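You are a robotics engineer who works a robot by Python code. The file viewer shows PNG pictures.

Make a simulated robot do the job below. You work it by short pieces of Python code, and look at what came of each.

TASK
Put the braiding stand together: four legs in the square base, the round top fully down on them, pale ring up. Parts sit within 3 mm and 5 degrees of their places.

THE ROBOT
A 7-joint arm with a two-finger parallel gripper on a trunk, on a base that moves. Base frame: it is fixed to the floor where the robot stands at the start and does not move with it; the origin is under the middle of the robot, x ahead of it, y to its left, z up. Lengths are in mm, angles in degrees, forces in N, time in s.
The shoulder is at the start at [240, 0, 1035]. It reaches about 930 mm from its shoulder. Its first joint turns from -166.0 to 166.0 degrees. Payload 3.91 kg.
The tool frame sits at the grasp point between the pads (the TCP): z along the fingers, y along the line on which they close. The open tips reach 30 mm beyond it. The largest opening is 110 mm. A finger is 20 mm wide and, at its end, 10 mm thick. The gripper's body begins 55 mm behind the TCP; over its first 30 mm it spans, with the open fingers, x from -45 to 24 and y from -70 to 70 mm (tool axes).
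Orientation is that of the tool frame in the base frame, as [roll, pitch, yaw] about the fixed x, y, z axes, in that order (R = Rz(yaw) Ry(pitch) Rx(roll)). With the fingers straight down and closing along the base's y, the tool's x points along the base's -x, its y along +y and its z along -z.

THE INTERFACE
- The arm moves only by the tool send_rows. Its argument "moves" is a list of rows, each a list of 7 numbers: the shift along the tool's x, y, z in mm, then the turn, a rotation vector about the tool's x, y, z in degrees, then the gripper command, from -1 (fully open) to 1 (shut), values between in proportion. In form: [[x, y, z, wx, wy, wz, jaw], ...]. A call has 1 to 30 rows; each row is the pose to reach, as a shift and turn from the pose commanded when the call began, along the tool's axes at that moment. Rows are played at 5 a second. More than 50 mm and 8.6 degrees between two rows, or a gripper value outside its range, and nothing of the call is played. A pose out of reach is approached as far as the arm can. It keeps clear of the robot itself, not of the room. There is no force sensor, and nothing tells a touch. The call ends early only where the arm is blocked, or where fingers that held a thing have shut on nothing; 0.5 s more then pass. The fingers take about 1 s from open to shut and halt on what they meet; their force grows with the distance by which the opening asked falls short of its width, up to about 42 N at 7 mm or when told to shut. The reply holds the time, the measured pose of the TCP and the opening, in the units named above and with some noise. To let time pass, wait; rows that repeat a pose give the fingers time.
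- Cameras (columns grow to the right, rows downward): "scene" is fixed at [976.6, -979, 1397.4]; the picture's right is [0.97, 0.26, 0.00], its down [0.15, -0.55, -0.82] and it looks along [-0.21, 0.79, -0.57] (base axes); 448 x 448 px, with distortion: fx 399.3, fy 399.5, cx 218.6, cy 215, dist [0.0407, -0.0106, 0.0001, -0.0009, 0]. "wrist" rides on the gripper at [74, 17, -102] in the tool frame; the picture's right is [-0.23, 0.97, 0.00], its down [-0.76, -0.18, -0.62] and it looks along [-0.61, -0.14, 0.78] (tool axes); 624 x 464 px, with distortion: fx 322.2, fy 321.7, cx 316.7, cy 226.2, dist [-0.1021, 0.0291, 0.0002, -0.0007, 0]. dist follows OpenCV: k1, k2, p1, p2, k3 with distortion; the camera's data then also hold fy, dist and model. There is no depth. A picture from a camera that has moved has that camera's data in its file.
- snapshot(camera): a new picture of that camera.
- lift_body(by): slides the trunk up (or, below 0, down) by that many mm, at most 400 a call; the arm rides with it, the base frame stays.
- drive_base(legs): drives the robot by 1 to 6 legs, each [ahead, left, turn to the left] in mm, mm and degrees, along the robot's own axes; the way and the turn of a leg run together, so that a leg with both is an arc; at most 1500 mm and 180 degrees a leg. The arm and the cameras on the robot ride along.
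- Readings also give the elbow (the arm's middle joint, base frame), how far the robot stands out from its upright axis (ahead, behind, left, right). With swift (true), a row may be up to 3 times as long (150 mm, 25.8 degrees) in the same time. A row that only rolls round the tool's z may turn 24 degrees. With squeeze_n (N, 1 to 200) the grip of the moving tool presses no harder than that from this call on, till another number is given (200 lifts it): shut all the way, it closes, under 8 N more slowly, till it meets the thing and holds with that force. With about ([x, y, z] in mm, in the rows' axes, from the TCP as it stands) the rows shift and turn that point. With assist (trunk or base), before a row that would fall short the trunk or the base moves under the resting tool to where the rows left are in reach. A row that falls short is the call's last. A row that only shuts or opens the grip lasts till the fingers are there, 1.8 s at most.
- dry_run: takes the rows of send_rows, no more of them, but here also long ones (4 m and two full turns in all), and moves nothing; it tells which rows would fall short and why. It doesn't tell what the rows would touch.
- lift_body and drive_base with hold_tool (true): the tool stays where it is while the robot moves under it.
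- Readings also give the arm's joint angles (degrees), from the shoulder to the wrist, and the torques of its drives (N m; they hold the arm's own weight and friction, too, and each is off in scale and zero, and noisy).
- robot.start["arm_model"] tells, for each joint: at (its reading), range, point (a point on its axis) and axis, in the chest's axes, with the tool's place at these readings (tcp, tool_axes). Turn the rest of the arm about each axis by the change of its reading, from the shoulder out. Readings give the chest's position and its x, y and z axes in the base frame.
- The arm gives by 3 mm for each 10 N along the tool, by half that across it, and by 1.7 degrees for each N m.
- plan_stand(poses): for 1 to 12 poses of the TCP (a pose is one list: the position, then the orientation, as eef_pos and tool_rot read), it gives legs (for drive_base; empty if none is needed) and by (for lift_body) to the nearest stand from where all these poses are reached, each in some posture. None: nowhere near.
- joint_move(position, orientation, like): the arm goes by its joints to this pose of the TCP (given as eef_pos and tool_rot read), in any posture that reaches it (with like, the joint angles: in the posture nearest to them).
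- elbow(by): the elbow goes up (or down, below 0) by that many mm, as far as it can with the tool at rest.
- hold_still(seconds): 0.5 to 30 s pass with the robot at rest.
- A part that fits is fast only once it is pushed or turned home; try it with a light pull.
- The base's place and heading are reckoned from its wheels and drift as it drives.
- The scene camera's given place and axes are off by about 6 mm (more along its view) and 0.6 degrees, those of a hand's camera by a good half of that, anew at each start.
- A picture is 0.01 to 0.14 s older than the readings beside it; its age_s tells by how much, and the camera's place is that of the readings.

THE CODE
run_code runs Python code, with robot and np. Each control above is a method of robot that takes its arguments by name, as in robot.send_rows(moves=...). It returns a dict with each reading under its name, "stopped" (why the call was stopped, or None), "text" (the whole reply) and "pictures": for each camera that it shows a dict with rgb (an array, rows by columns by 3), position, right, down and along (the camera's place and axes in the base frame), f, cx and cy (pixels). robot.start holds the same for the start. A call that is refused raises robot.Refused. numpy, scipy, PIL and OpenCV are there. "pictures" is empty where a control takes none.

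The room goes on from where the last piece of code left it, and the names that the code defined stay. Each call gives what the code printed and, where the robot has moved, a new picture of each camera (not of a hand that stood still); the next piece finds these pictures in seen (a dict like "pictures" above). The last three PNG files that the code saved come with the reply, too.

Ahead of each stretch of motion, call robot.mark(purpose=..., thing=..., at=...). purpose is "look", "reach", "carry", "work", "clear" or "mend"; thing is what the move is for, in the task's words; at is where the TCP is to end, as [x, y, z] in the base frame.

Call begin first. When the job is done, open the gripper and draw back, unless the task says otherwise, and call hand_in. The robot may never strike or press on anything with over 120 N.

Request:
begin()

```text
The code runs in /workdir/runs/start0.
clock: 0.0
eef_pos: [447.2, -361.7, 1069.0]
tool_rot: [179.9, -0.1, -179.9]
width: 109.9
joint angles: [2.8, 106.2, 64.5, 108.0, 65.6, 107.9, 61.7]
joint torques: [0.49, 13.74, -7.19, -3.8, -0.03, -0.01, 0.21]
elbow: [579.4, -47.6, 1151.3]
trunk travel left (down, up): [-550.0, 132.0]
robot x, y, heading: [3.5, -1.9, -0.0]
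stands out: [652.0, 340.0, 340.0, 431.0]
chest position: [139.9, 0.4, 1035.4]
chest axes: [[1.0, 0.0, 0.0], [0.0, 1.0, 0.0], [0.0, 0.0, 1.0]]
at 0 s; pictures: scene, wrist
```

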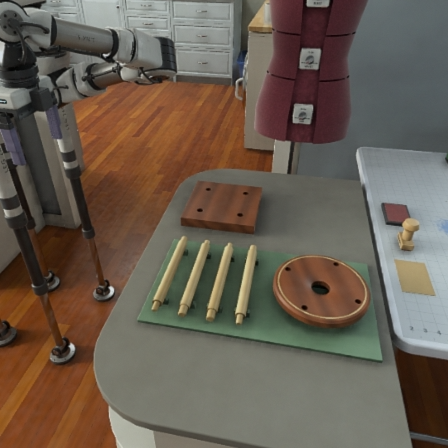

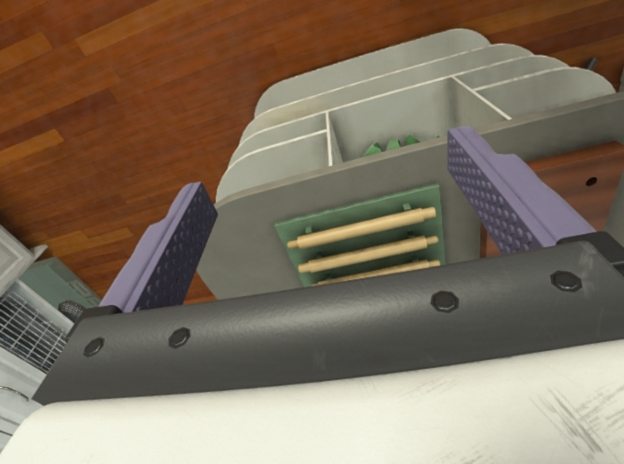

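```python
from PIL import Image
import cv2, json
S=robot.start
for k,v in S.items():
    if k not in('pictures',): print(k, v)
for c,p in S['pictures'].items():
    print(c,{k:v for k,v in p.items() if k!='rgb'})
im=Image.fromarray(S['pictures']['scene']['rgb'])
im.crop((120,160,400,380)).resize((1400,1100),Image.LANCZOS).save('a.png')
im=Image.fromarray(S['pictures']['wrist']['rgb'])
im.crop((220,100,624,320)).resize((1616,880),Image.LANCZOS).save('b.png')
```

```text
stopped None
text clock: 0.0
eef_pos: [447.2, -361.7, 1069.0]
tool_rot: [179.9, -0.1, -179.9]
width: 109.9
joint angles: [2.8, 106.2, 64.5, 108.0, 65.6, 107.9, 61.7]
joint torques: [0.49, 13.74, -7.19, -3.8, -0.03, -0.01, 0.21]
elbow: [579.4, -47.6, 1151.3]
trunk travel left (down, up): [-550.0, 132.0]
robot x, y, heading: [3.5, -1.9, -0.0]
stands out: [652.0, 340.0, 340.0, 431.0]
chest position: [139.9, 0.4, 1035.4]
chest axes: [[1.0, 0.0, 0.0], [0.0, 1.0, 0.0], [0.0, 0.0, 1.0]]
clock 0.0
eef_pos [447.2, -361.7, 1069.0]
tool_rot [179.9, -0.1, -179.9]
width 109.9
joint angles [2.8, 106.2, 64.5, 108.0, 65.6, 107.9, 61.7]
joint torques [0.49, 13.74, -7.19, -3.8, -0.03, -0.01, 0.21]
elbow [579.4, -47.6, 1151.3]
trunk travel left (down, up) [-550.0, 132.0]
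robot x, y, heading [3.5, -1.9, -0.0]
stands out [652.0, 340.0, 340.0, 431.0]
chest position [139.9, 0.4, 1035.4]
chest axes [[1.0, 0.0, 0.0], [0.0, 1.0, 0.0], [0.0, 0.0, 1.0]]
arm_model {'at': [2.77, 106.18, 64.5, 107.95, 65.64, 107.9, 61.7], 'range': [[-164.0, 164.0], [-66.0, 124.0], [-147.0, 147.0], [2.0, 147.0], [-164.0, 164.0], [-115.0, 115.0], [-172.0, 172.0]], 'point': [[100.0, 0.0, 100.0], [100.0, 0.0, 0.0], [203.6, -5.0, 30.1], [439.6, -48.3, 114.9], [418.0, -156.1, 164.2], [307.5, -361.2, 239.4], [307.5, -361.2, 169.4]], 'axis': [[0.0, 0.0, -1.0], [-0.0484, -0.9988, 0.0], [0.9593, -0.0465, 0.2787], [0.2304, -0.4422, -0.8668], [-0.4512, -0.8378, 0.3075], [0.8804, -0.4742, 0.0001], [0.0, -0.0001, -1.0]], 'slides': [False, False, False, False, False, False, False], 'tcp': [307.6, -361.2, 34.4], 'tool_axes': [[-1.0, 0.0001, 0.0], [0.0001, 1.0, -0.0001], [0.0, -0.0001, -1.0]]}
scene {'position': array([ 976.6, -979. , 1397.4]), 'right': array([0.9669, 0.2553, 0.    ]), 'down': array([ 0.1455, -0.551 , -0.8217]), 'along': array([-0.2098,  0.7945, -0.5699]), 'f': 399.3, 'cx': 218.6, 'cy': 215.0, 'fy': 399.5, 'dist': array([ 0.0407, -0.0106,  0.0001, -0.0009,  0.    ]), 'model': 'radial', 'age_s': 0.048}
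wrist {'position': array([ 374.3, -343.2, 1170.8]), 'right': array([2.267e-01, 9.740e-01, 4.000e-04]), 'down': array([ 0.7625, -0.1777,  0.6221]), 'along': array([ 0.606 , -0.1407, -0.7829]), 'f': 322.2, 'cx': 316.7, 'cy': 226.2, 'fy': 321.7, 'dist': array([-0.1021,  0.0291,  0.0002, -0.0007,  0.    ]), 'model': 'radial', 'age_s': 0.032}
at 0 s; pictures: a.png, b.png
```

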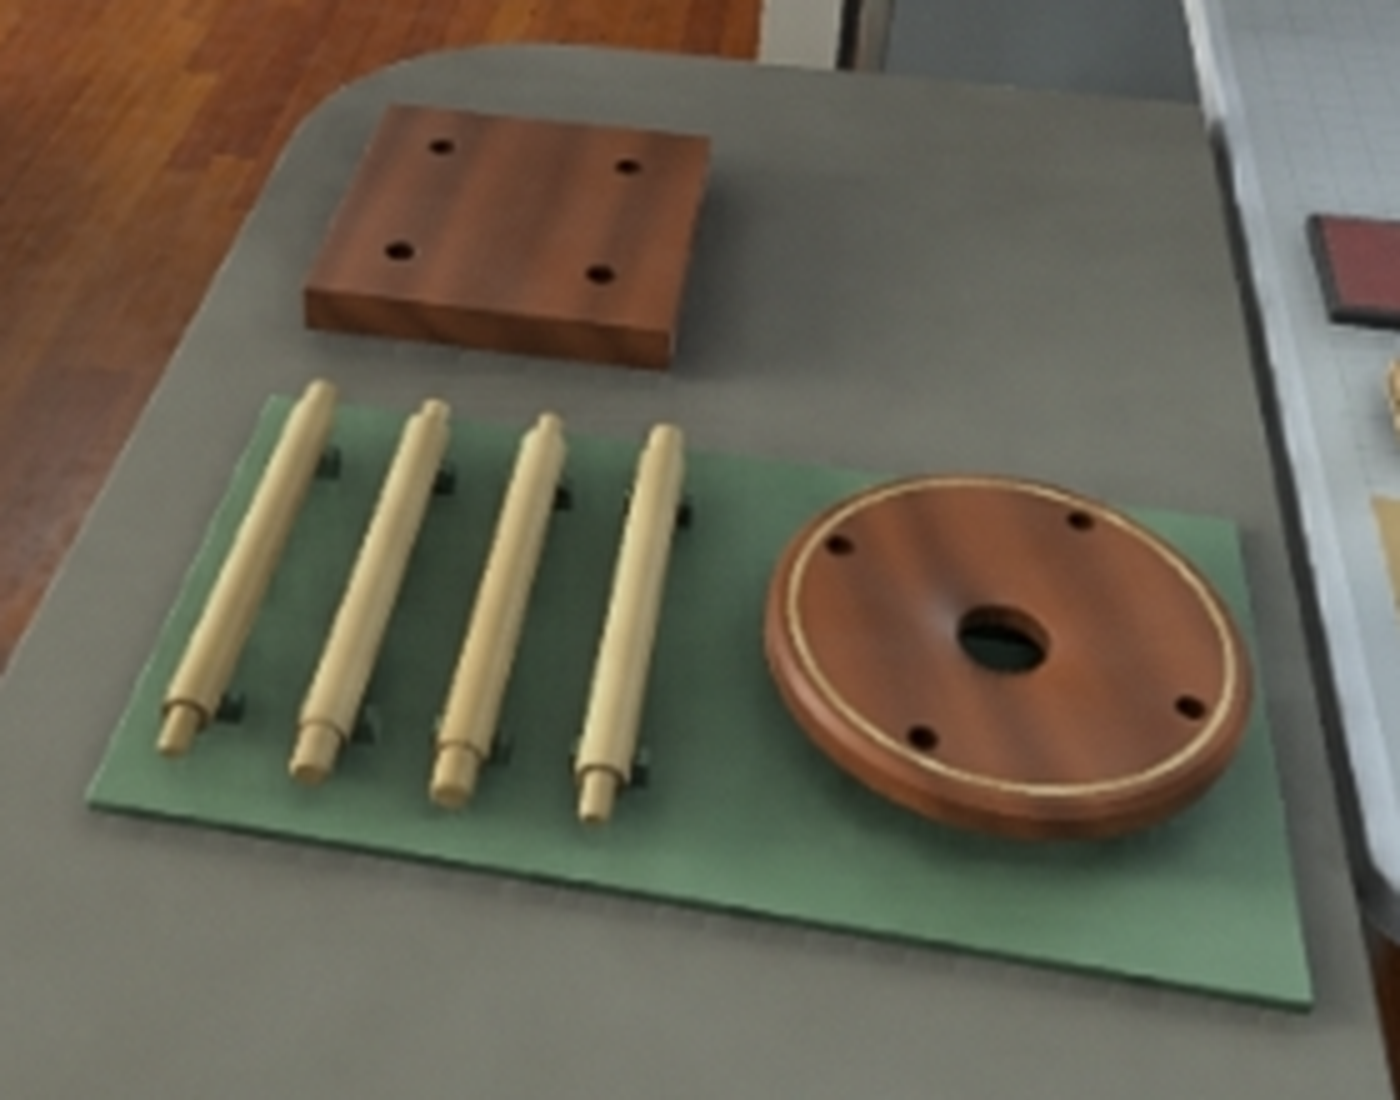

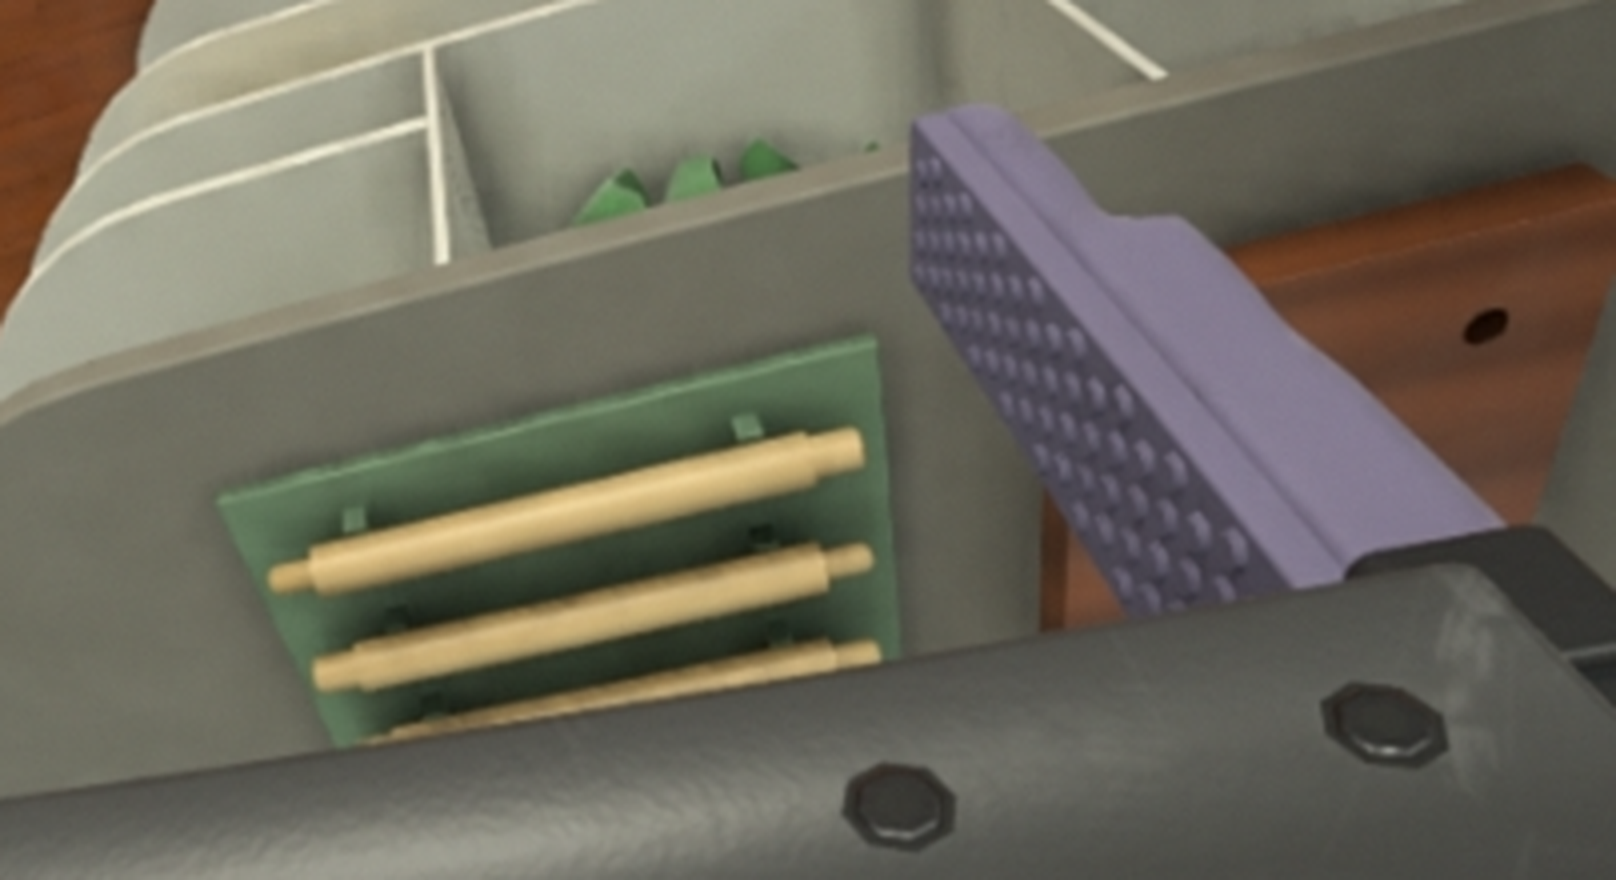

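```python
from scipy.spatial.transform import Rotation as Rot
from scipy.optimize import least_squares
def K(p): return np.array([[p['f'],0,p['cx']],[0,p.get('fy',p['f']),p['cy']],[0,0,1.]])
def Rc(p):
    R=np.array([p['right'],p['down'],p['along']],float).T
    u,s,vt=np.linalg.svd(R); return u@vt
def ray(p,uv):
    n=cv2.undistortPointsIter(np.array([[uv]],float),K(p),np.array(p['dist'],float),None,None,(3,50,1e-9))[0,0]
    d=Rc(p)@np.array([n[0],n[1],1]); return np.array(p['position'],float),d/np.linalg.norm(d)
def proj(p,X):
    X=np.atleast_2d(np.array(X,float)); c=(X-p['position'])@Rc(p)
    return cv2.projectPoints(c,np.zeros(3),np.zeros(3),K(p),np.array(p['dist'],float))[0][:,0]
def onz(p,uv,z):
    o,d=ray(p,uv); return o+d*(z-o[2])/d[2]
def tri(obs):
    A=np.zeros((3,3));b=np.zeros(3);rs=[ray(p,uv) for p,uv in obs]
    for o,d in rs:
        M=np.eye(3)-np.outer(d,d);A+=M;b+=M@o
    X=np.linalg.solve(A,b)
    return X,[np.linalg.norm(np.cross(X-o,d)) for o,d in rs]
def snap(cam,n=6):
    ps=[robot.snapshot(camera=cam)['pictures'][cam] for i in range(n)]
    p=dict(ps[-1]); p['rgb']=np.mean([q['rgb'].astype(float) for q in ps],0).round().astype(np.uint8)
    for k in('position','right','down','along'): p[k]=np.mean([q[k] for q in ps],0)
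    return p
from PIL import ImageDraw
def zoom(p,box,s,name,pts=None,grid=10,gamma=1.0):
    a=p['rgb'] if gamma==1 else (255*(p['rgb']/255.)**gamma).astype(np.uint8)
    im=Image.fromarray(a).crop(box).resize(((box[2]-box[0])*s,(box[3]-box[1])*s),Image.BICUBIC)
    d=ImageDraw.Draw(im)
    if grid:
        for x in range(-(-box[0]//grid)*grid,box[2],grid):
            X=(x-box[0]+.5)*s; d.line([X,0,X,8],fill='yellow'); d.text((X+2,8),str(x),fill='yellow')
        for y in range(-(-box[1]//grid)*grid,box[3],grid):
            Y=(y-box[1]+.5)*s; d.line([0,Y,8,Y],fill='yellow'); d.text((10,Y-4),str(y),fill='yellow')
    if pts is not None:
        for u,v in pts:
            X=(u-box[0]+.5)*s;Y=(v-box[1]+.5)*s; d.ellipse([X-1.2,Y-1.2,X+1.2,Y+1.2],fill='cyan')
    im.save(name)
np.set_printoptions(precision=2,suppress=True,linewidth=150)
sc0=snap('scene',8); w0=snap('wrist',6)
print(robot.snapshot(camera='scene')['text'])
def A5(x,y): return (120+x/5-.5,160+y/5-.5)
def B4(x,y): return (220+x/4-.5,100+y/4-.5)
for n,a,b in [('mat1',(87,800),(220,498)),('mat2',(272,397),(876,342)),('hole',(441,147),(1486,326)),('leg1a',(170,745),(272,580)),('leg2a',(308,772),(316,675)),('leg1b',(323,388),(862,446)),('leg2b',(438,405),(870,556))]:
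    print(n,tri([(sc0,A5(*a)),(w0,B4(*b))]))
zoom(sc0,(170,170,280,240),12,'a.png'); zoom(sc0,(135,228,275,335),10,'b.png'); zoom(sc0,(265,245,380,340),12,'c.png')
```

```text
taken
mat1 (array([ 675.01, -485.77,  754.18]), [np.float64(1.7974455067661748), np.float64(1.7974455067660022)])
mat2 (array([ 657.4 , -221.02,  758.08]), [np.float64(0.7099238672715362), np.float64(0.7099238672716082)])
hole (array([683.99,   1.12, 782.5 ]), [np.float64(0.4476376318358813), np.float64(0.4476376318358691)])
leg1a (array([ 705.49, -469.55,  776.68]), [np.float64(0.4048528384568121), np.float64(0.40485283845669634)])
leg2a (array([ 764.19, -467.23,  775.32]), [np.float64(0.8577332762491282), np.float64(0.8577332762491131)])
leg1b (array([ 689.74, -232.07,  778.37]), [np.float64(0.3556569050001636), np.float64(0.35565690500014413)])
leg2b (array([ 748.88, -228.33,  776.55]), [np.float64(0.3433103956414622), np.float64(0.34331039564148447)])
at 0 s; pictures: a.png, b.png, c.png
```

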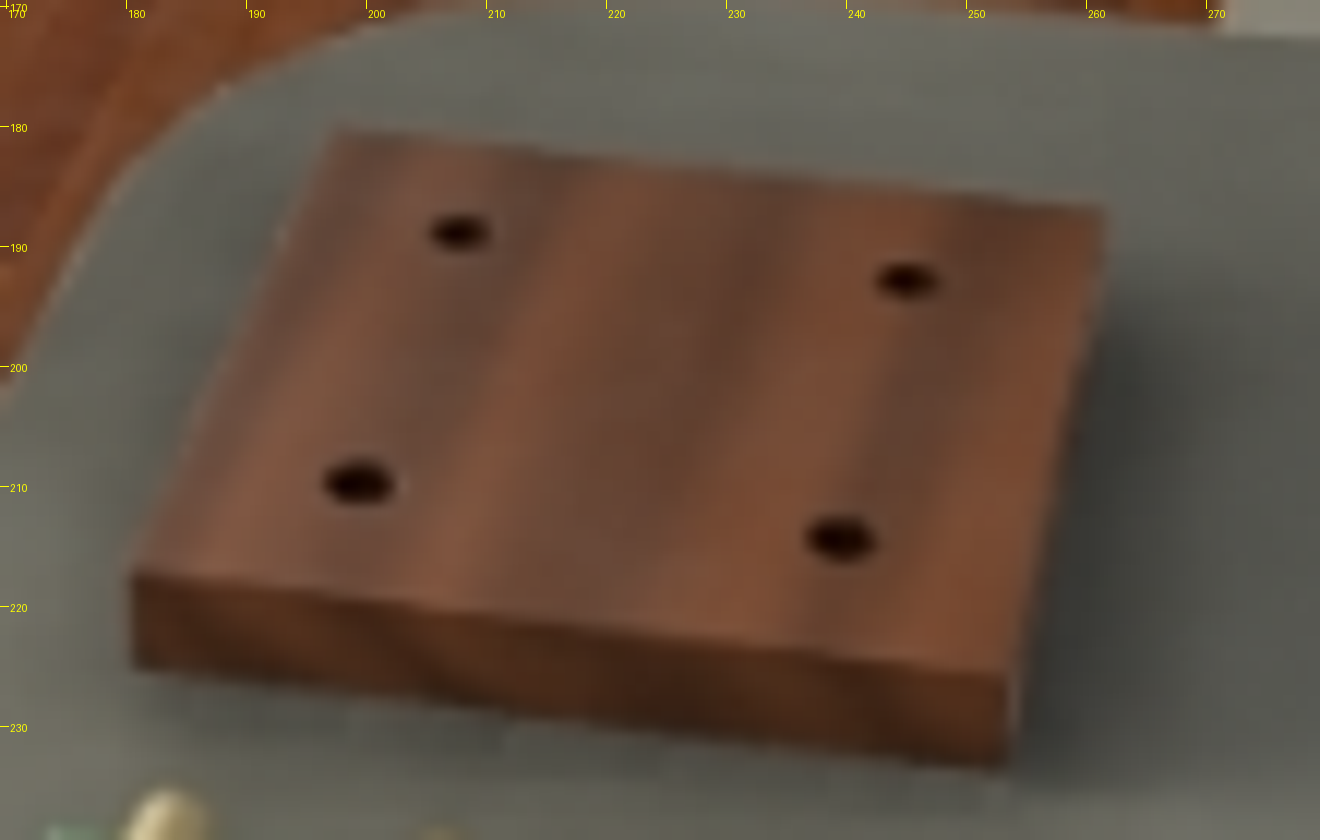

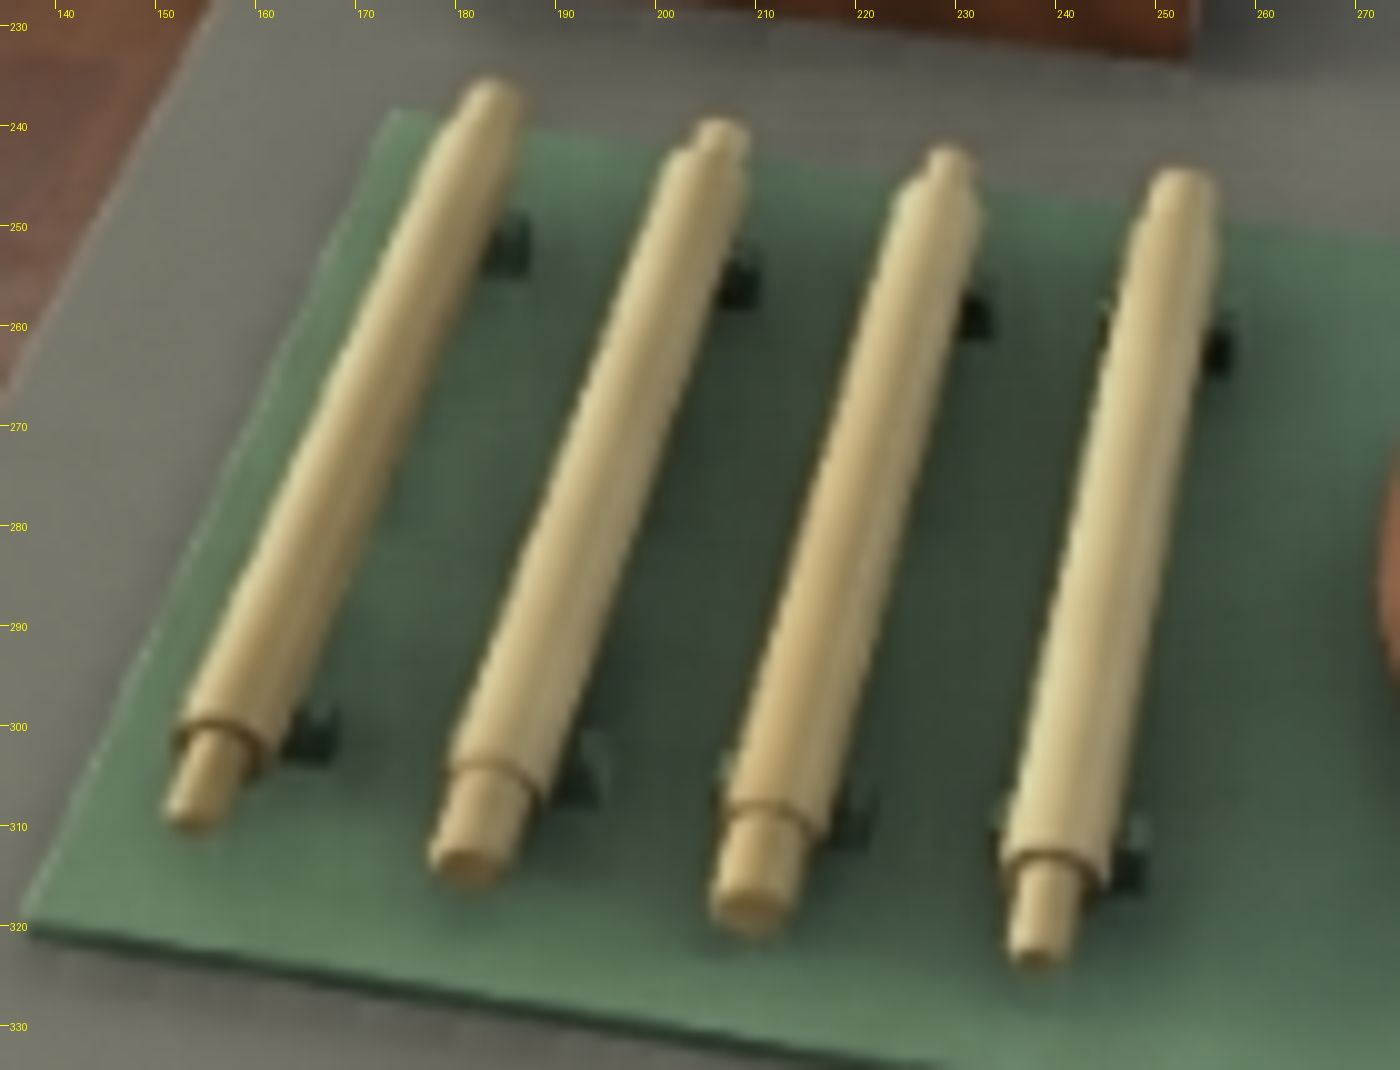

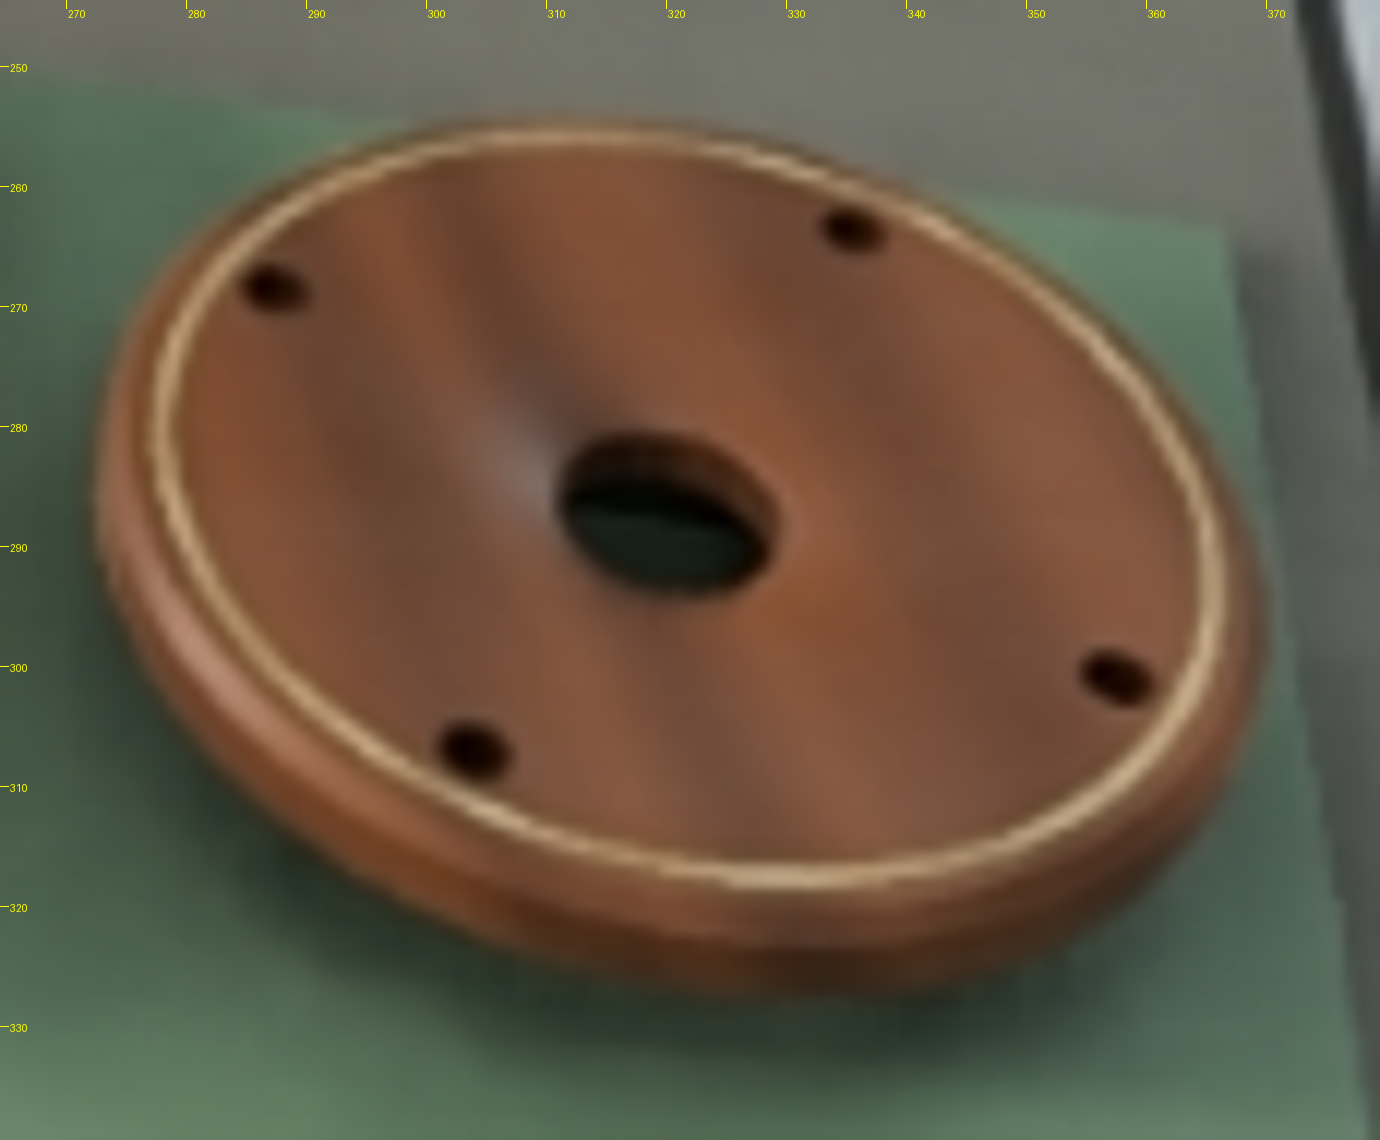

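```python
def Z(box,s): return lambda x,y:(box[0]+x/s-.5,box[1]+y/s-.5)
a=Z((170,170),12);b=Z((135,228),10);c=Z((265,245),12)
H=[onz(sc0,a(*q),783) for q in[(460,232),(908,281),(841,539),(359,483)]]
print(np.array(H),[np.linalg.norm(H[i]-H[i-1]) for i in range(4)])
C=[onz(sc0,a(*q),783) for q in[(336,127),(1108,208),(1010,674),(130,570)]]
print(np.array(C),[np.linalg.norm(C[i]-C[i-1]) for i in range(4)])
for z in(750,753,756): print(z,onz(sc0,a(133,667),z),onz(sc0,a(1008,772),z))
print('hole d',np.linalg.norm(onz(sc0,a(323,483),783)-onz(sc0,a(396,483),783)))
for z in(790,800,810):
    T=[onz(sc0,c(*q),z) for q in[(274,288),(853,230),(1117,678),(474,751)]]
    print(z,np.array(T),[np.linalg.norm(T[i]-T[i-1]) for i in range(4)],np.mean(T,0))
print('top hole d',np.linalg.norm(onz(sc0,c(438,751),800)-onz(sc0,c(511,751),800)))
print('centre d',np.linalg.norm(onz(sc0,c(556,505),800)-onz(sc0,c(780,525),800)))
print('outer d',np.linalg.norm(onz(sc0,c(95,500),792)-onz(sc0,c(1270,640),792)))
for e0,e1 in[((192,818),(495,100)),((467,866),(722,137)),((750,913),(950,163)),((1037,957),(1185,190))]:
    p0=onz(sc0,b(*e0),777);p1=onz(sc0,b(*e1),777);print(p0,p1,np.linalg.norm(p1-p0),np.degrees(np.arctan2(*(p1-p0)[[1,0]])))
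print('dia',[np.linalg.norm(onz(sc0,b(*u),777)-onz(sc0,b(*v),777)) for u,v in[((1008,840),(1115,850)),((1012,910),(1078,915)),((714,870),(803,878))]])
# table outline & surroundings
for uv in[(95,365),(110,410),(160,432),(185,178),(215,168),(358,180),(408,445),(383,360),(367,264)]: print(uv,onz(sc0,uv,753))
for z in(0,):print(onz(sc0,(290,175),z))
for y in (250,350,450):
    for uv in[(257,135),(350,135),(300,143),(270,0),(366,0)]:
        o,d=ray(sc0,uv);print(y,uv,o+d*(y-o[1])/d[1])
Image.fromarray(sc0['rgb']).resize((1344,1344),Image.BICUBIC).save('a.png')
```

```text
[[ 684.48    1.6   783.  ]
 [ 796.78    7.27  783.  ]
 [ 804.62 -105.3   783.  ]
 [ 692.93 -111.45  783.  ]] [np.float64(113.36263782681829), np.float64(112.43850892316516), np.float64(112.84055849290246), np.float64(111.85787160568273)]
[[ 639.18   43.71  783.  ]
 [ 838.13   54.17  783.  ]
 [ 850.98 -146.21  783.  ]
 [ 653.71 -157.72  783.  ]] [np.float64(201.96043708943972), np.float64(199.22070114618032), np.float64(200.7944001091058), np.float64(197.60728022823739)]
750 [ 649.83 -150.    750.  ] [ 850.62 -137.78  750.  ]
753 [ 651.35 -153.84  753.  ] [ 851.2  -141.68  753.  ]
756 [ 652.86 -157.68  756.  ] [ 851.79 -145.58  756.  ]
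hole d 16.732736926707346
790 [[ 955.04 -295.69  790.  ]
 [1058.46 -251.4   790.  ]
 [1103.71 -355.95  790.  ]
 [1000.43 -400.62  790.  ]] [np.float64(114.33234419711552), np.float64(112.50828314021584), np.float64(113.92488313707307), np.float64(112.52495904103873)] [1029.41 -325.91  790.  ]
800 [[ 955.39 -306.94  800.  ]
 [1057.11 -263.38  800.  ]
 [1101.62 -366.21  800.  ]
 [1000.04 -410.15  800.  ]] [np.float64(112.45002045333669), np.float64(110.65599003616225), np.float64(112.04926767548159), np.float64(110.67239139136743)] [1028.54 -336.67  800.  ]
810 [[ 955.75 -318.19  810.  ]
 [1055.76 -275.35  810.  ]
 [1099.53 -376.46  810.  ]
 [ 999.65 -419.67  810.  ]] [np.float64(110.56769670955816), np.float64(108.80369693210874), np.float64(110.17365221388984), np.float64(108.81982374169594)] [1027.67 -347.42  810.  ]
top hole d 11.931730090019393
centre d 37.898143223635266
outer d 198.1975025532264
[ 706.64 -472.08  777.  ] [ 689.31 -232.51  777.  ] 240.19170928488418 94.13630715065334
[ 764.72 -469.92  777.  ] [ 748.79 -232.3   777.  ] 238.15331146740442 93.83644342440375
[ 822.84 -467.07  777.  ] [ 806.09 -227.81  777.  ] 239.83696972613106 94.00568132512952
[ 880.13 -463.26  777.  ] [ 864.14 -223.32  777.  ] 240.47348436692343 93.81387026356906
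dia [np.float64(21.604948036939792), np.float64(13.072098666326305), np.float64(17.95478694972931)]
(95, 365) [ 643.96 -602.64  753.  ]
(110, 410) [ 710.36 -672.08  753.  ]
(160, 432) [ 803.45 -684.65  753.  ]
(185, 178) [579.23  96.23 753.  ]
(215, 168) [655.82 187.84 753.  ]
(358, 180) [1123.65  225.6   753.  ]
(408, 445) [1178.05 -604.02  753.  ]
(383, 360) [1152.92 -457.04  753.  ]
(367, 264) [1135.78 -188.87  753.  ]
[ 828.63 1585.82   -0.  ]
250 (257, 135) [783.47 250.   860.87]
250 (350, 135) [1073.51  250.    892.1 ]
250 (300, 143) [925.54 250.   848.63]
250 (270, 0) [ 796.85  250.   1252.15]
250 (366, 0) [1044.57  250.   1257.97]
350 (257, 135) [767.76 350.   817.21]
350 (350, 135) [1081.4   350.    850.98]
350 (300, 143) [921.39 350.   803.98]
350 (270, 0) [ 782.22  350.   1240.33]
350 (366, 0) [1050.1   350.   1246.62]
450 (257, 135) [752.04 450.   773.56]
450 (350, 135) [1089.28  450.    809.87]
450 (300, 143) [917.24 450.   759.33]
450 (270, 0) [ 767.59  450.   1228.51]
450 (366, 0) [1055.63  450.   1235.28]
at 0 s; pictures: a.png
```

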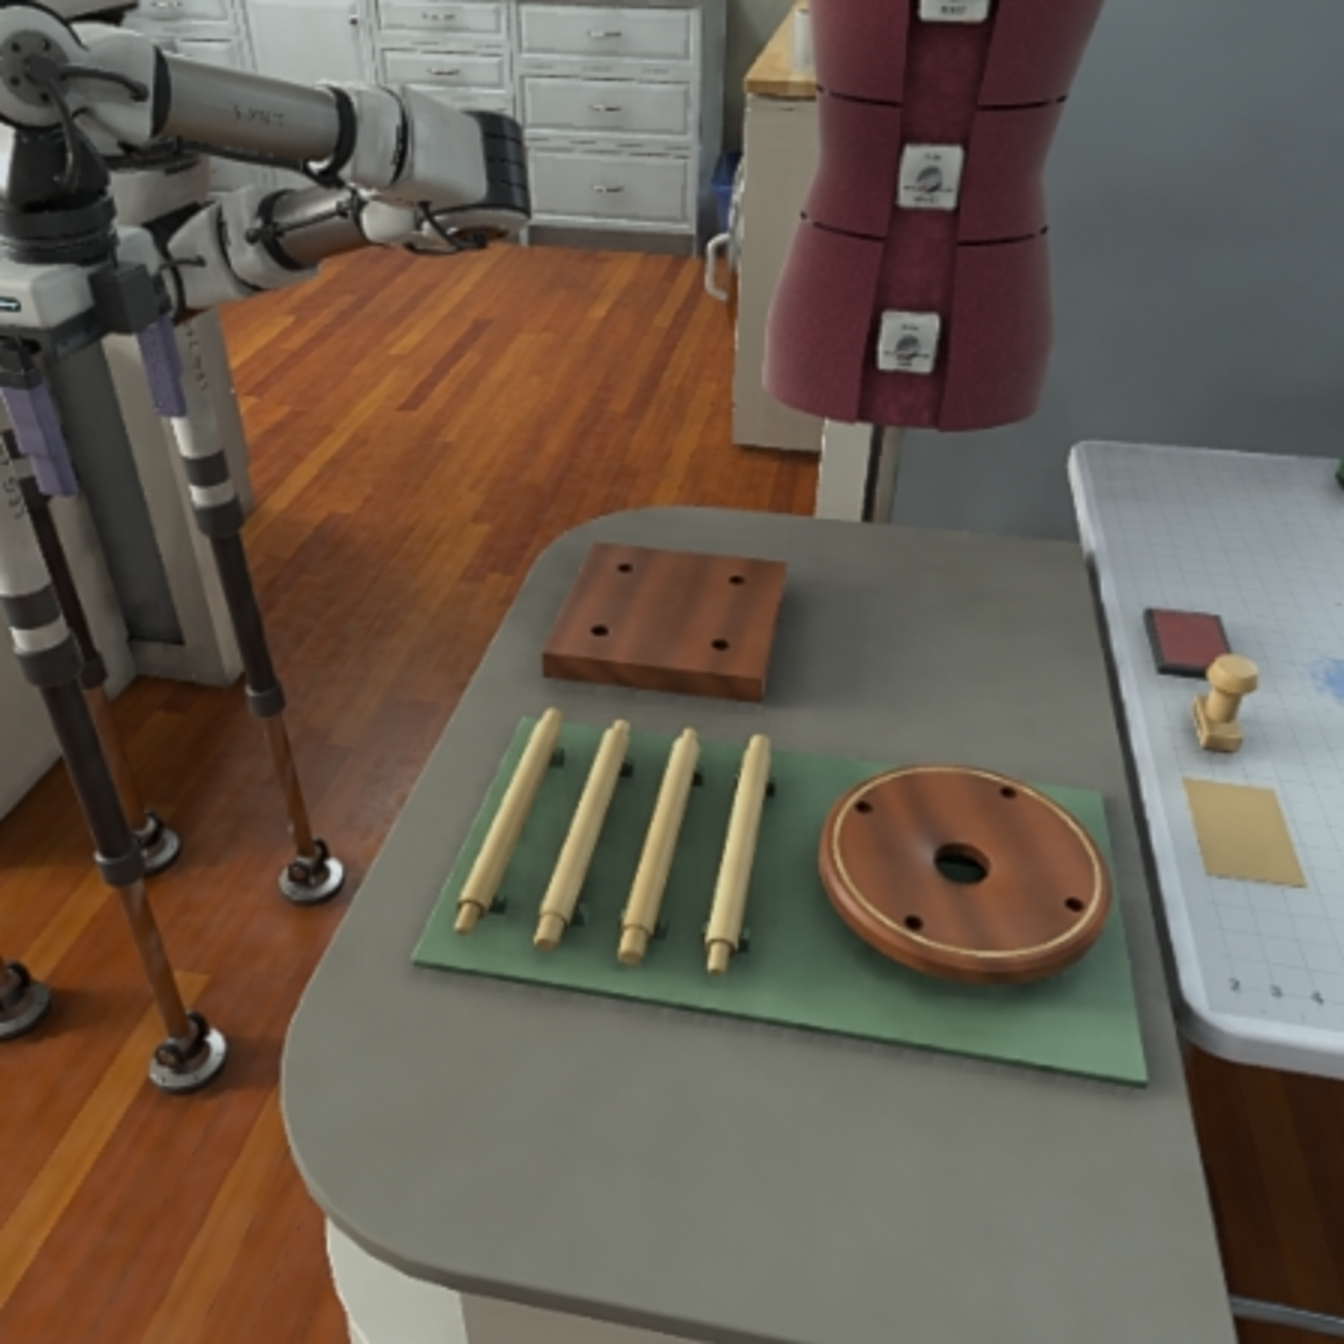

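```python
AM=S['arm_model'];q0=np.array(AM['at']);LIM=np.array(AM['range']);PT=np.array(AM['point']);AX=np.array(AM['axis']);AX/=np.linalg.norm(AX,axis=1)[:,None]
def rv(v): return cv2.Rodrigues(np.array(v,float))[0]
def fk(q,chest,full=False):
    R=np.eye(3);t=np.array(chest,float);ps=[];axs=[]
    for i in range(7):
        ps.append(R@PT[i]+t);axs.append(R@AX[i])
        Ri=rv(AX[i]*np.radians(q[i]-q0[i])); t=t+R@(PT[i]-Ri@PT[i]); R=R@Ri
    p=R@np.array(AM['tcp'])+t; Rt=R@np.array(AM['tool_axes']).T
    return (p,Rt,np.array(ps),np.array(axs)) if full else (p,Rt)
def ik(p,R,chest,qi,it=60,mid=0.0):
    q=np.array(qi,float)
    for k in range(it):
        pp,RR,ps,axs=fk(q,chest,True)
        e=np.r_[(p-pp)/300,Rot.from_matrix(R@RR.T).as_rotvec()]
        J=np.vstack([np.cross(axs,pp-ps).T/300,axs.T])
        Jp=J.T@np.linalg.inv(J@J.T+1e-3*np.eye(6))
        u=(q-LIM.mean(1))/(np.diff(LIM,axis=1)[:,0]/2)
        dq=Jp@e-(mid if k<it-8 else 0)*(np.eye(7)-Jp@J)@(u**5)
        dq*=min(1,0.3/(np.abs(dq).max()+1e-9))
        q=np.clip(q+np.degrees(dq),LIM[:,0],LIM[:,1])
        if mid==0 and np.linalg.norm(e)<1e-4:break
    return q,np.linalg.norm(e)
def Rz(d): return rv([0,0,np.radians(d)])
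def Ry(d): return rv([0,np.radians(d),0])
def Rx(d): return rv([np.radians(d),0,0])
DOWN=np.diag([-1.,1,-1]); TT=30
def Rpick(az,t=TT): return Rz(az)@Ry(-t)@DOWN      # thick end toward azimuth az
def Rins(az,t=TT): return Rz(az)@Ry(90-t)@DOWN     # hand stands toward azimuth az from the leg
def eul(R): return list(Rot.from_matrix(R).as_euler('xyz',degrees=True))
print(Rpick(94),Rins(94))
rng=np.random.default_rng(0)
def best(p,R,chest,n=25):
    out=[]
    for i in range(n):
        q,e=ik(np.array(p,float),R,chest,rng.uniform(LIM[:,0],LIM[:,1]),it=70,mid=0.2)
        if e<2e-3:
            el=fk(q,chest,True)[2][3]; out.append((np.min(np.minimum(q-LIM[:,0],LIM[:,1]-q)),q,el))
    out.sort(key=lambda x:-x[0]); res=[]
    for o in out:
        if all(np.abs(o[1]-r[1]).max()>40 for r in res): res.append(o)
    return res
ch=[240,-200,1120]
for n,p,R in[('p1',(697,-340,793),Rpick(94)),('p4',(871,-330,793),Rpick(94)),('p2',(757,-360,793),Rpick(-86)),('p3',(815,-360,793),Rpick(-86)),
 ('iFL94',(797,22,870),Rins(94)),('iFL130',(787,19,870),Rins(130)),('iNL94',(684,17,870),Rins(94)),('iFR',(805,-120,870),Rins(-86)),('iNR',(693,-126,870),Rins(-86)),('top',(970,-331,805),DOWN),('top2',(686,-52,1012),DOWN)]:
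    print(n)
    for m,q,el in best(p,R,ch)[:5]: print('   ',round(m),q.round(),el.round())
```

```text
[[ 0.06 -1.   -0.03]
 [-0.86 -0.07  0.5 ]
 [-0.5   0.   -0.87]] [[ 0.03 -1.    0.06]
 [-0.5  -0.07 -0.86]
 [ 0.87  0.   -0.5 ]]
p1
    35 [  91.   79. -106.  112.  -76.   71.  102.] [ 368. -553. 1044.]
    22 [-18.  95. 117. 112.  91.  93.  -7.] [ 693. -121. 1137.]
    13 [-85. -53.  91. 112.  85. -98. -76.] [ 352. -490.  904.]
p4
    36 [ 64.  74. -94.  78. -75.  79.  97.] [ 525. -494. 1021.]
    32 [ 64.  70. -88.  78. 100. -83. -82.] [ 522. -488.  997.]
    21 [-13.  91. 115.  78.  94.  94.  21.] [ 698. -152. 1112.]
    14 [ -15.   85.  107.   78.  -78. -100. -158.] [ 695. -141. 1081.]
    7 [-118.  -59.  106.   78.   86.  -94.  -82.] [ 519. -461.  944.]
p2
    31 [-56.  56.  94. 116. -72. -75.  29.] [534.  27. 916.]
    23 [ 124.  -43.  -95.  116.  116.   87. -146.] [507. -14. 858.]
    21 [124. -45. -93. 116. -66. -85.  33.] [511.  -6. 867.]
    16 [  66.   83. -109.  116.   56.  -99.  140.] [ 513. -513. 1067.]
    11 [ -47.   24.   65.  116.  129.  104. -136.] [ 472. -105.  797.]
p3
    28 [  56.   93. -115.  105. -114.   87.  -40.] [ 568. -481. 1125.]
    21 [ -37.  103.  124.  105.   61.   28. -138.] [ 643.  -12. 1179.]
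    17 [ 132.  -49. -100.  105.  111.   83. -143.] [549. -20. 886.]
    17 [132. -49. -99. 105. -70. -83.  37.] [550. -17. 889.]
    15 [ -37.   31.   57.  105.  126.  100. -134.] [ 517. -103.  820.]
iFL94
    29 [-80.  76.  95.  75.  42.  86.  97.] [ 433.  138. 1031.]
    19 [ -80.   64.   78.   75. -122.  -96.  -91.] [433. 114. 967.]
    5 [ 101.  -61. -106.   75.   62.   98.   88.] [436. 106. 953.]
    3 [ -14.  102. -132.   75.  -80.  112.  164.] [ 680.  -86. 1169.]
    0 [ -13.  100. -128.   75.   97. -115.  -16.] [ 684.  -95. 1158.]
iFL130
    45 [-100.   76.  101.  102.   50.   48.   72.] [ 316.  149. 1028.]
    45 [-100.   53.   82.  102. -104.  -69. -121.] [323.  92. 907.]
    28 [-92.  36.  61. 102.  91.  87.  57.] [363.  25. 838.]
    20 [  82.  -46. -105.  102.  -98.  -76. -122.] [335.  68. 877.]
    19 [  81.  -47. -104.  102.   81.   75.   58.] [332.  73. 883.]
iNL94
    30 [-100.   75.   98.   96.   45.   85.   95.] [ 317.  148. 1024.]
    22 [-100.   65.   89.   96. -125.  -93.  -92.] [316. 127. 968.]
    11 [  81.  -55. -101.   96. -117. -102.  -97.] [327. 100. 918.]
    10 [ 80. -56. -99.  96.  62. 100.  84.] [324. 105. 926.]
    3 [ -12.  104. -127.   96.  107. -112.    4.] [ 681.  -98. 1185.]
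iFR
    41 [ 65.  55. -83. 102. -70.  74. -65.] [ 497. -454.  916.]
    41 [ 65.  55. -83. 102. 109. -74. 115.] [ 496. -454.  915.]
    18 [-116.  -48.  103.  102.  104.  -81.  117.] [ 492. -429.  885.]
    17 [-116.  -49.  102.  102.  -75.   79.  -64.] [ 493. -435.  891.]
    8 [  43.  113. -139.  102. -155.  -47.   48.] [ 604. -417. 1239.]
iNR
    24 [-94. -42.  90. 123. 100. -83. 122.] [ 392. -436.  851.]
    24 [ 86.  46. -93. 123. 102. -79. 121.] [ 394. -454.  868.]
    24 [  81.   72. -105.  123.  -59.   55.  -69.] [ 425. -530. 1000.]
    7 [ -32.  109.  128.  123.  -86. -108.    0.] [ 650.  -40. 1215.]
top
    35 [-20.  83.  98.  62.  93.  80. 137.] [ 688. -113. 1073.]
    31 [-20.  79.  91.  62. -81. -84. -43.] [ 685. -113. 1053.]
    31 [ 43.  79. -91.  62.  81. -84.  19.] [ 621. -417. 1052.]
    12 [  43.   83.  -98.   62.  -92.   80. -160.] [ 625. -418. 1074.]
top2
    21 [-88. 100.  79. 126.  75.  93. 140.] [ 388.  152. 1188.]
    21 [ 42. 101. -79. 126. 105. -92.  86.] [ 626. -408. 1194.]
    21 [ 42. 102. -80. 126. -74.  91. -94.] [ 624. -408. 1203.]
    21 [ -88.  101.   79.  126. -105.  -92.  -40.] [ 388.  151. 1193.]
at 0 s; pictures: none, as the robot has not moved
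```

```python
for uv in[(62,353),(104,293),(50,283),(3,335),(0,272),(22,252),(45,228),(80,226)]: print('sc',uv,onz(sc0,uv,0))
for uv in[(0,0),(0,100),(0,225),(45,247),(55,258),(100,297),(150,0),(300,0),(624,0),(262,95),(290,78),(460,29),(590,60)]: print('w',uv,onz(w0,uv,0),onz(w0,uv,300))
for uv in[(225,200),(400,150),(620,95)]: print('edge',onz(w0,uv,753))
from scipy.spatial.transform import Slerp
def simpath(q,chest,poses,lab=''):
    qs=[]
    for p,R in poses:
        q,e=ik(np.array(p,float),R,chest,q,it=14,mid=0.03); qs.append(q)
        if e>5e-3: print('  fail',np.round(p),q.round(),e)
    qs=np.array(qs); print(lab,q.round(),'elbow',fk(q,chest,True)[2][3].round(),'margin',np.minimum(qs-LIM[:,0],LIM[:,1]-qs).min(0).round()); return q
def Rap(az,pitch): return Rz(az)@Ry(pitch)@DOWN
def seg(A,B,n=20):
    A=np.array(A,float);B=np.array(B,float)
    return [(x[:3],Rap(x[3],x[4])) for x in[A+(B-A)*s for s in np.linspace(0,1,n+1)[1:]]]
for dx,dy,dz in[(90,-260,100)]:
    ch=[140+dx,dy,1035+dz];q=q0.copy()
    W=[(447+dx,-362+dy,1069+dz,0,0),(697,-340,793,94,-30),(697,-340,900,94,-30),(792,-96,870,145,60),(700,-40,1080,145,60),(757,-320,930,274,-30),(757,-360,793,274,-30),(757,-360,950,274,-30),(784,16,870,145,60),(700,60,1080,145,60),(815,-320,930,274,-30),(815,-360,793,274,-30),(815,-360,900,274,-30),(680,-102,870,145,60),(871,-330,793,94,-30),(671,11,870,145,60),(970,-331,805,90,0),(686,-52,1012,70,0)]
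    for A,B in zip(W,W[1:]): q=simpath(q,ch,seg(A,B),str(B))
zoom(w0,(0,0,624,464),2,'a.png',grid=50)
```

```text
.  ] [549.22 359.69 300.  ]
w (262, 95) [ 654.83 -607.62    0.  ] [ 582.95 -539.87  300.  ]
w (290, 78) [ 622.01 -494.84    0.  ] [ 558.54 -455.98  300.  ]
w (460, 29) [589.76  84.32   0.  ] [534.55 -25.22 300.  ]
w (590, 60) [773.91 545.09   0.  ] [671.52 317.48 300.  ]
edge [ 613.86 -546.36  753.  ]
edge [ 590.52 -272.78  753.  ]
edge [571.23  27.53 753.  ]
(697, -340, 793, 94, -30) [-26.  94. 119. 115.  97.  92.  -3.] elbow [ 667. -128. 1146.] margin [138.  17.  28.  16.  67.  10. 114.]
(697, -340, 900, 94, -30) [-30. 105. 108. 120.  86.  97.  -1.] elbow [ 650. -112. 1215.] margin [134.  19.  28.  27.  68.  18. 169.]
(792, -96, 870, 145, 60) [-104.   61.   98.  115.   89.   42.   36.] elbow [288.  51. 955.] margin [ 60.  20.  40.  23.  71.  21. 136.]
(700, -40, 1080, 145, 60) [-114.   73.   73.  125.   67.   60.   29.] elbow [ 222.   72. 1040.] margin [ 50.  51.  50.  22.  75.  55. 137.]
(757, -320, 930, 274, -30) [ -66.   86.   92.  120.   77.   65. -144.] elbow [ 510.   53. 1110.] margin [50. 20. 55.  7. 63. 28. 28.]
(757, -360, 793, 274, -30) [ -61.   74.  105.  114.   94.   57. -145.] elbow [ 528.   23. 1027.] margin [99. 38. 42. 27. 70. 51. 27.]
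(757, -360, 950, 274, -30) [ -60.   84.   88.  120.   80.   68. -151.] elbow [ 538.   34. 1101.] margin [103.  40.  42.  27.  70.  47.  21.]
(784, 16, 870, 145, 60) [-104.   72.   99.  101.   60.   42.   61.] elbow [ 282.   78. 1017.] margin [60. 27. 33. 18. 40. 31. 29.]
(700, 60, 1080, 145, 60) [-114.   83.   77.  108.   51.   60.   49.] elbow [ 213.   80. 1097.] margin [ 50.  41.  49.  39. 104.  55. 112.]
(815, -320, 930, 274, -30) [ -59.   91.   95.  108.   71.   62. -137.] elbow [ 546.   30. 1136.] margin [48.  6. 52. 16. 73. 34. 35.]
(815, -360, 793, 274, -30) [ -53.   78.  105.  103.   86.   55. -138.] elbow [ 567.    0. 1051.] margin [105.  34.  42.  39.  78.  53.  34.]
(815, -360, 900, 274, -30) [ -55.   84.   94.  108.   80.   63. -143.] elbow [ 566.   11. 1094.] margin [109.  40.  43.  39.  79.  52.  29.]
(680, -102, 870, 145, 60) [-103.  106.  130.  130.  139.  -12.  -31.] elbow [ 279.   90. 1213.] margin [58. 18. 17.  4. 18. 36. 35.]
  fail [ 728. -159.  851.] [-68. 124. 141. 126. 132.  -9. -42.] 0.022183195372758775
  fail [ 737. -170.  847.] [-59. 124. 146. 125. 135.  -9. -49.] 0.11786988596456409
  fail [ 747. -182.  843.] [-51. 124. 147. 123. 146. -10. -63.] 0.20206363463801433
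  fail [ 756. -193.  839.] [-45. 124. 147. 122. 161. -10. -80.] 0.29029954139077446
  fail [ 766. -205.  835.] [-37. 124. 147. 120. 164. -13. -90.] 0.4525727838284624
  fail [ 776. -216.  832.] [-29. 124. 147. 119. 164. -17. -96.] 0.653465589465709
  fail [ 785. -227.  828.] [ -22.  124.  147.  117.  164.  -22. -103.] 0.8475356387282825
  fail [ 795. -239.  824.] [ -16.  124.  147.  115.  164.  -28. -109.] 1.0206563709388334
  fail [ 804. -250.  820.] [ -10.  124.  147.  113.  164.  -34. -115.] 1.1640200356897854
  fail [ 814. -262.  816.] [  -6.  124.  147.  109.  164.  -41. -119.] 1.279049685188426
  fail [ 823. -273.  812.] [  -2.  124.  147.  105.  164.  -47. -122.] 1.3750028904800748
  fail [ 833. -284.  808.] [   1.  124.  147.  100.  164.  -54. -124.] 1.4616801334810907
  fail [ 842. -296.  805.] [   4.  124.  147.   96.  164.  -59. -125.] 1.5454516140269667
  fail [ 852. -307.  801.] [   7.  124.  147.   92.  164.  -65. -125.] 1.6300856609068304
  fail [ 861. -319.  797.] [  10.  124.  147.   88.  164.  -70. -124.] 1.7174389506711332
  fail [ 871. -330.  793.] [  13.  124.  147.   85.  164.  -75. -123.] 1.8082624967382461
(871, -330, 793, 94, -30) [  13.  124.  147.   85.  164.  -75. -123.] elbow [ 633. -348. 1312.] margin [67.  0.  0. 17.  0. 40. 47.]
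  fail [ 861. -313.  797.] [  10.  124.  147.   89.  164.  -70. -124.] 1.7216662508009188
  fail [ 851. -296.  801.] [   6.  124.  147.   93.  164.  -65. -124.] 1.637110339063761
  fail [ 841. -279.  805.] [   3.  124.  147.   97.  164.  -59. -124.] 1.554983264979271
  fail [ 831. -262.  808.] [  -1.  124.  147.  102.  164.  -53. -122.] 1.472452095952759
  fail [ 821. -245.  812.] [  -5.  124.  147.  106.  164.  -47. -119.] 1.3846500141551328
  fail [ 811. -228.  816.] [ -10.  124.  147.  110.  164.  -41. -115.] 1.283904266884671
  fail [ 801. -211.  820.] [ -15.  124.  147.  113.  164.  -35. -110.] 1.1613447229242009
  fail [ 791. -194.  824.] [ -21.  124.  147.  115.  164.  -29. -103.] 1.0112842003119107
  fail [ 781. -177.  828.] [-28. 124. 147. 116. 164. -24. -97.] 0.8371648147580437
  fail [ 771. -160.  832.] [-36. 124. 147. 116. 164. -20. -90.] 0.650689134915093
  fail [ 761. -142.  835.] [-44. 124. 147. 117. 164. -18. -84.] 0.4643753782899301
  fail [ 751. -125.  839.] [-52. 124. 147. 117. 164. -17. -78.] 0.28861586003858214
  fail [ 741. -108.  843.] [-60. 124. 147. 117. 164. -17. -73.] 0.1376927664974632
  fail [731. -91. 847.] [-68. 124. 145. 118. 163. -18. -68.] 0.0493754576605043
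(671, 11, 870, 145, 60) [-101.  111.  136.  114.  150.  -32.  -43.] elbow [ 288.   83. 1243.] margin [63.  0.  0. 29.  0. 45. 48.]
  fail [ 791. -126.  844.] [-58. 123. 147. 109. 157. -24. -63.] 0.027254354880193978
  fail [ 806. -143.  841.] [-53. 123. 147. 107. 163. -23. -71.] 0.04426153310254547
  fail [ 820. -160.  838.] [-47. 123. 147. 105. 164. -24. -75.] 0.1417020392786817
  fail [ 835. -177.  834.] [-41. 124. 147. 102. 164. -26. -78.] 0.26216481422572935
  fail [ 850. -194.  831.] [-35. 124. 147. 100. 164. -28. -81.] 0.38360043243071934
  fail [ 865. -211.  828.] [-29. 124. 147.  97. 164. -30. -85.] 0.5064572018294332
  fail [ 880. -228.  824.] [-24. 124. 147.  94. 164. -33. -88.] 0.6281785991314675
  fail [ 895. -246.  821.] [-19. 124. 147.  91. 164. -36. -90.] 0.7471055440947447
  fail [ 910. -263.  818.] [-15. 124. 147.  88. 164. -39. -93.] 0.8624372372807014
  fail [ 925. -280.  815.] [-11. 124. 147.  84. 164. -43. -94.] 0.9741786269171304
  fail [ 940. -297.  812.] [ -7. 123. 147.  80. 164. -47. -96.] 1.0778643557773349
  fail [ 955. -314.  808.] [ -4. 122. 147.  75. 164. -51. -97.] 1.1726763889163452
  fail [ 970. -331.  805.] [ -1. 120. 147.  70. 164. -56. -97.] 1.2601614919004325
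(970, -331, 805, 90, 0) [ -1. 120. 147.  70. 164. -56. -97.] elbow [ 656. -274. 1291.] margin [68.  0.  0. 32.  0. 59. 75.]
  fail [ 956. -317.  815.] [ -2. 124. 147.  76. 164. -54. -95.] 1.2488020348100612
  fail [ 942. -303.  826.] [ -4. 124. 147.  79. 164. -53. -94.] 1.2145013853528435
  fail [ 927. -289.  836.] [ -5. 124. 147.  82. 164. -52. -93.] 1.1856260116721975
  fail [ 913. -275.  846.] [ -7. 124. 147.  86. 164. -51. -92.] 1.1647022414415984
  fail [ 899. -261.  857.] [ -9. 124. 147.  89. 164. -51. -91.] 1.1517425072293654
  fail [ 885. -247.  867.] [-11. 124. 147.  92. 164. -51. -89.] 1.1464861454450905
  fail [ 871. -233.  877.] [-13. 124. 147.  95. 164. -50. -88.] 1.1484053549501394
  fail [ 856. -219.  888.] [-15. 124. 147.  98. 164. -50. -86.] 1.1567326011374242
  fail [ 842. -205.  898.] [-17. 124. 147. 101. 164. -50. -85.] 1.1705279856576813
  fail [ 828. -192.  908.] [-20. 124. 147. 104. 164. -50. -83.] 1.1887607679556873
  fail [ 814. -178.  919.] [-23. 124. 147. 106. 164. -51. -82.] 1.2102321672945673
  fail [ 800. -164.  929.] [-25. 124. 147. 109. 164. -51. -80.] 1.2339996001712354
  fail [ 785. -150.  940.] [-28. 124. 147. 111. 164. -52. -78.] 1.2592745190654144
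  fail [ 771. -136.  950.] [-32. 124. 147. 113. 164. -53. -76.] 1.2854040754183327
  fail [ 757. -122.  960.] [-35. 124. 147. 114. 164. -54. -74.] 1.3118618192657758
  fail [ 743. -108.  971.] [-38. 124. 147. 116. 164. -55. -71.] 1.3382237095461509
  fail [729. -94. 981.] [-42. 124. 147. 117. 164. -56. -69.] 1.364153613462493
  fail [714. -80. 991.] [-46. 124. 147. 118. 164. -57. -66.] 1.3893927398297805
  fail [ 700.  -66. 1002.] [-49. 124. 147. 119. 164. -59. -63.] 1.4137480003180647
  fail [ 686.  -52. 1012.] [-53. 124. 147. 120. 164. -60. -60.] 1.4370784357151274
(686, -52, 1012, 70, 0) [-53. 124. 147. 120. 164. -60. -60.] elbow [ 534.  -19. 1312.] margin [111.   0.   0.  27.   0.  55.  77.]
at 0 s; pictures: a.png
```

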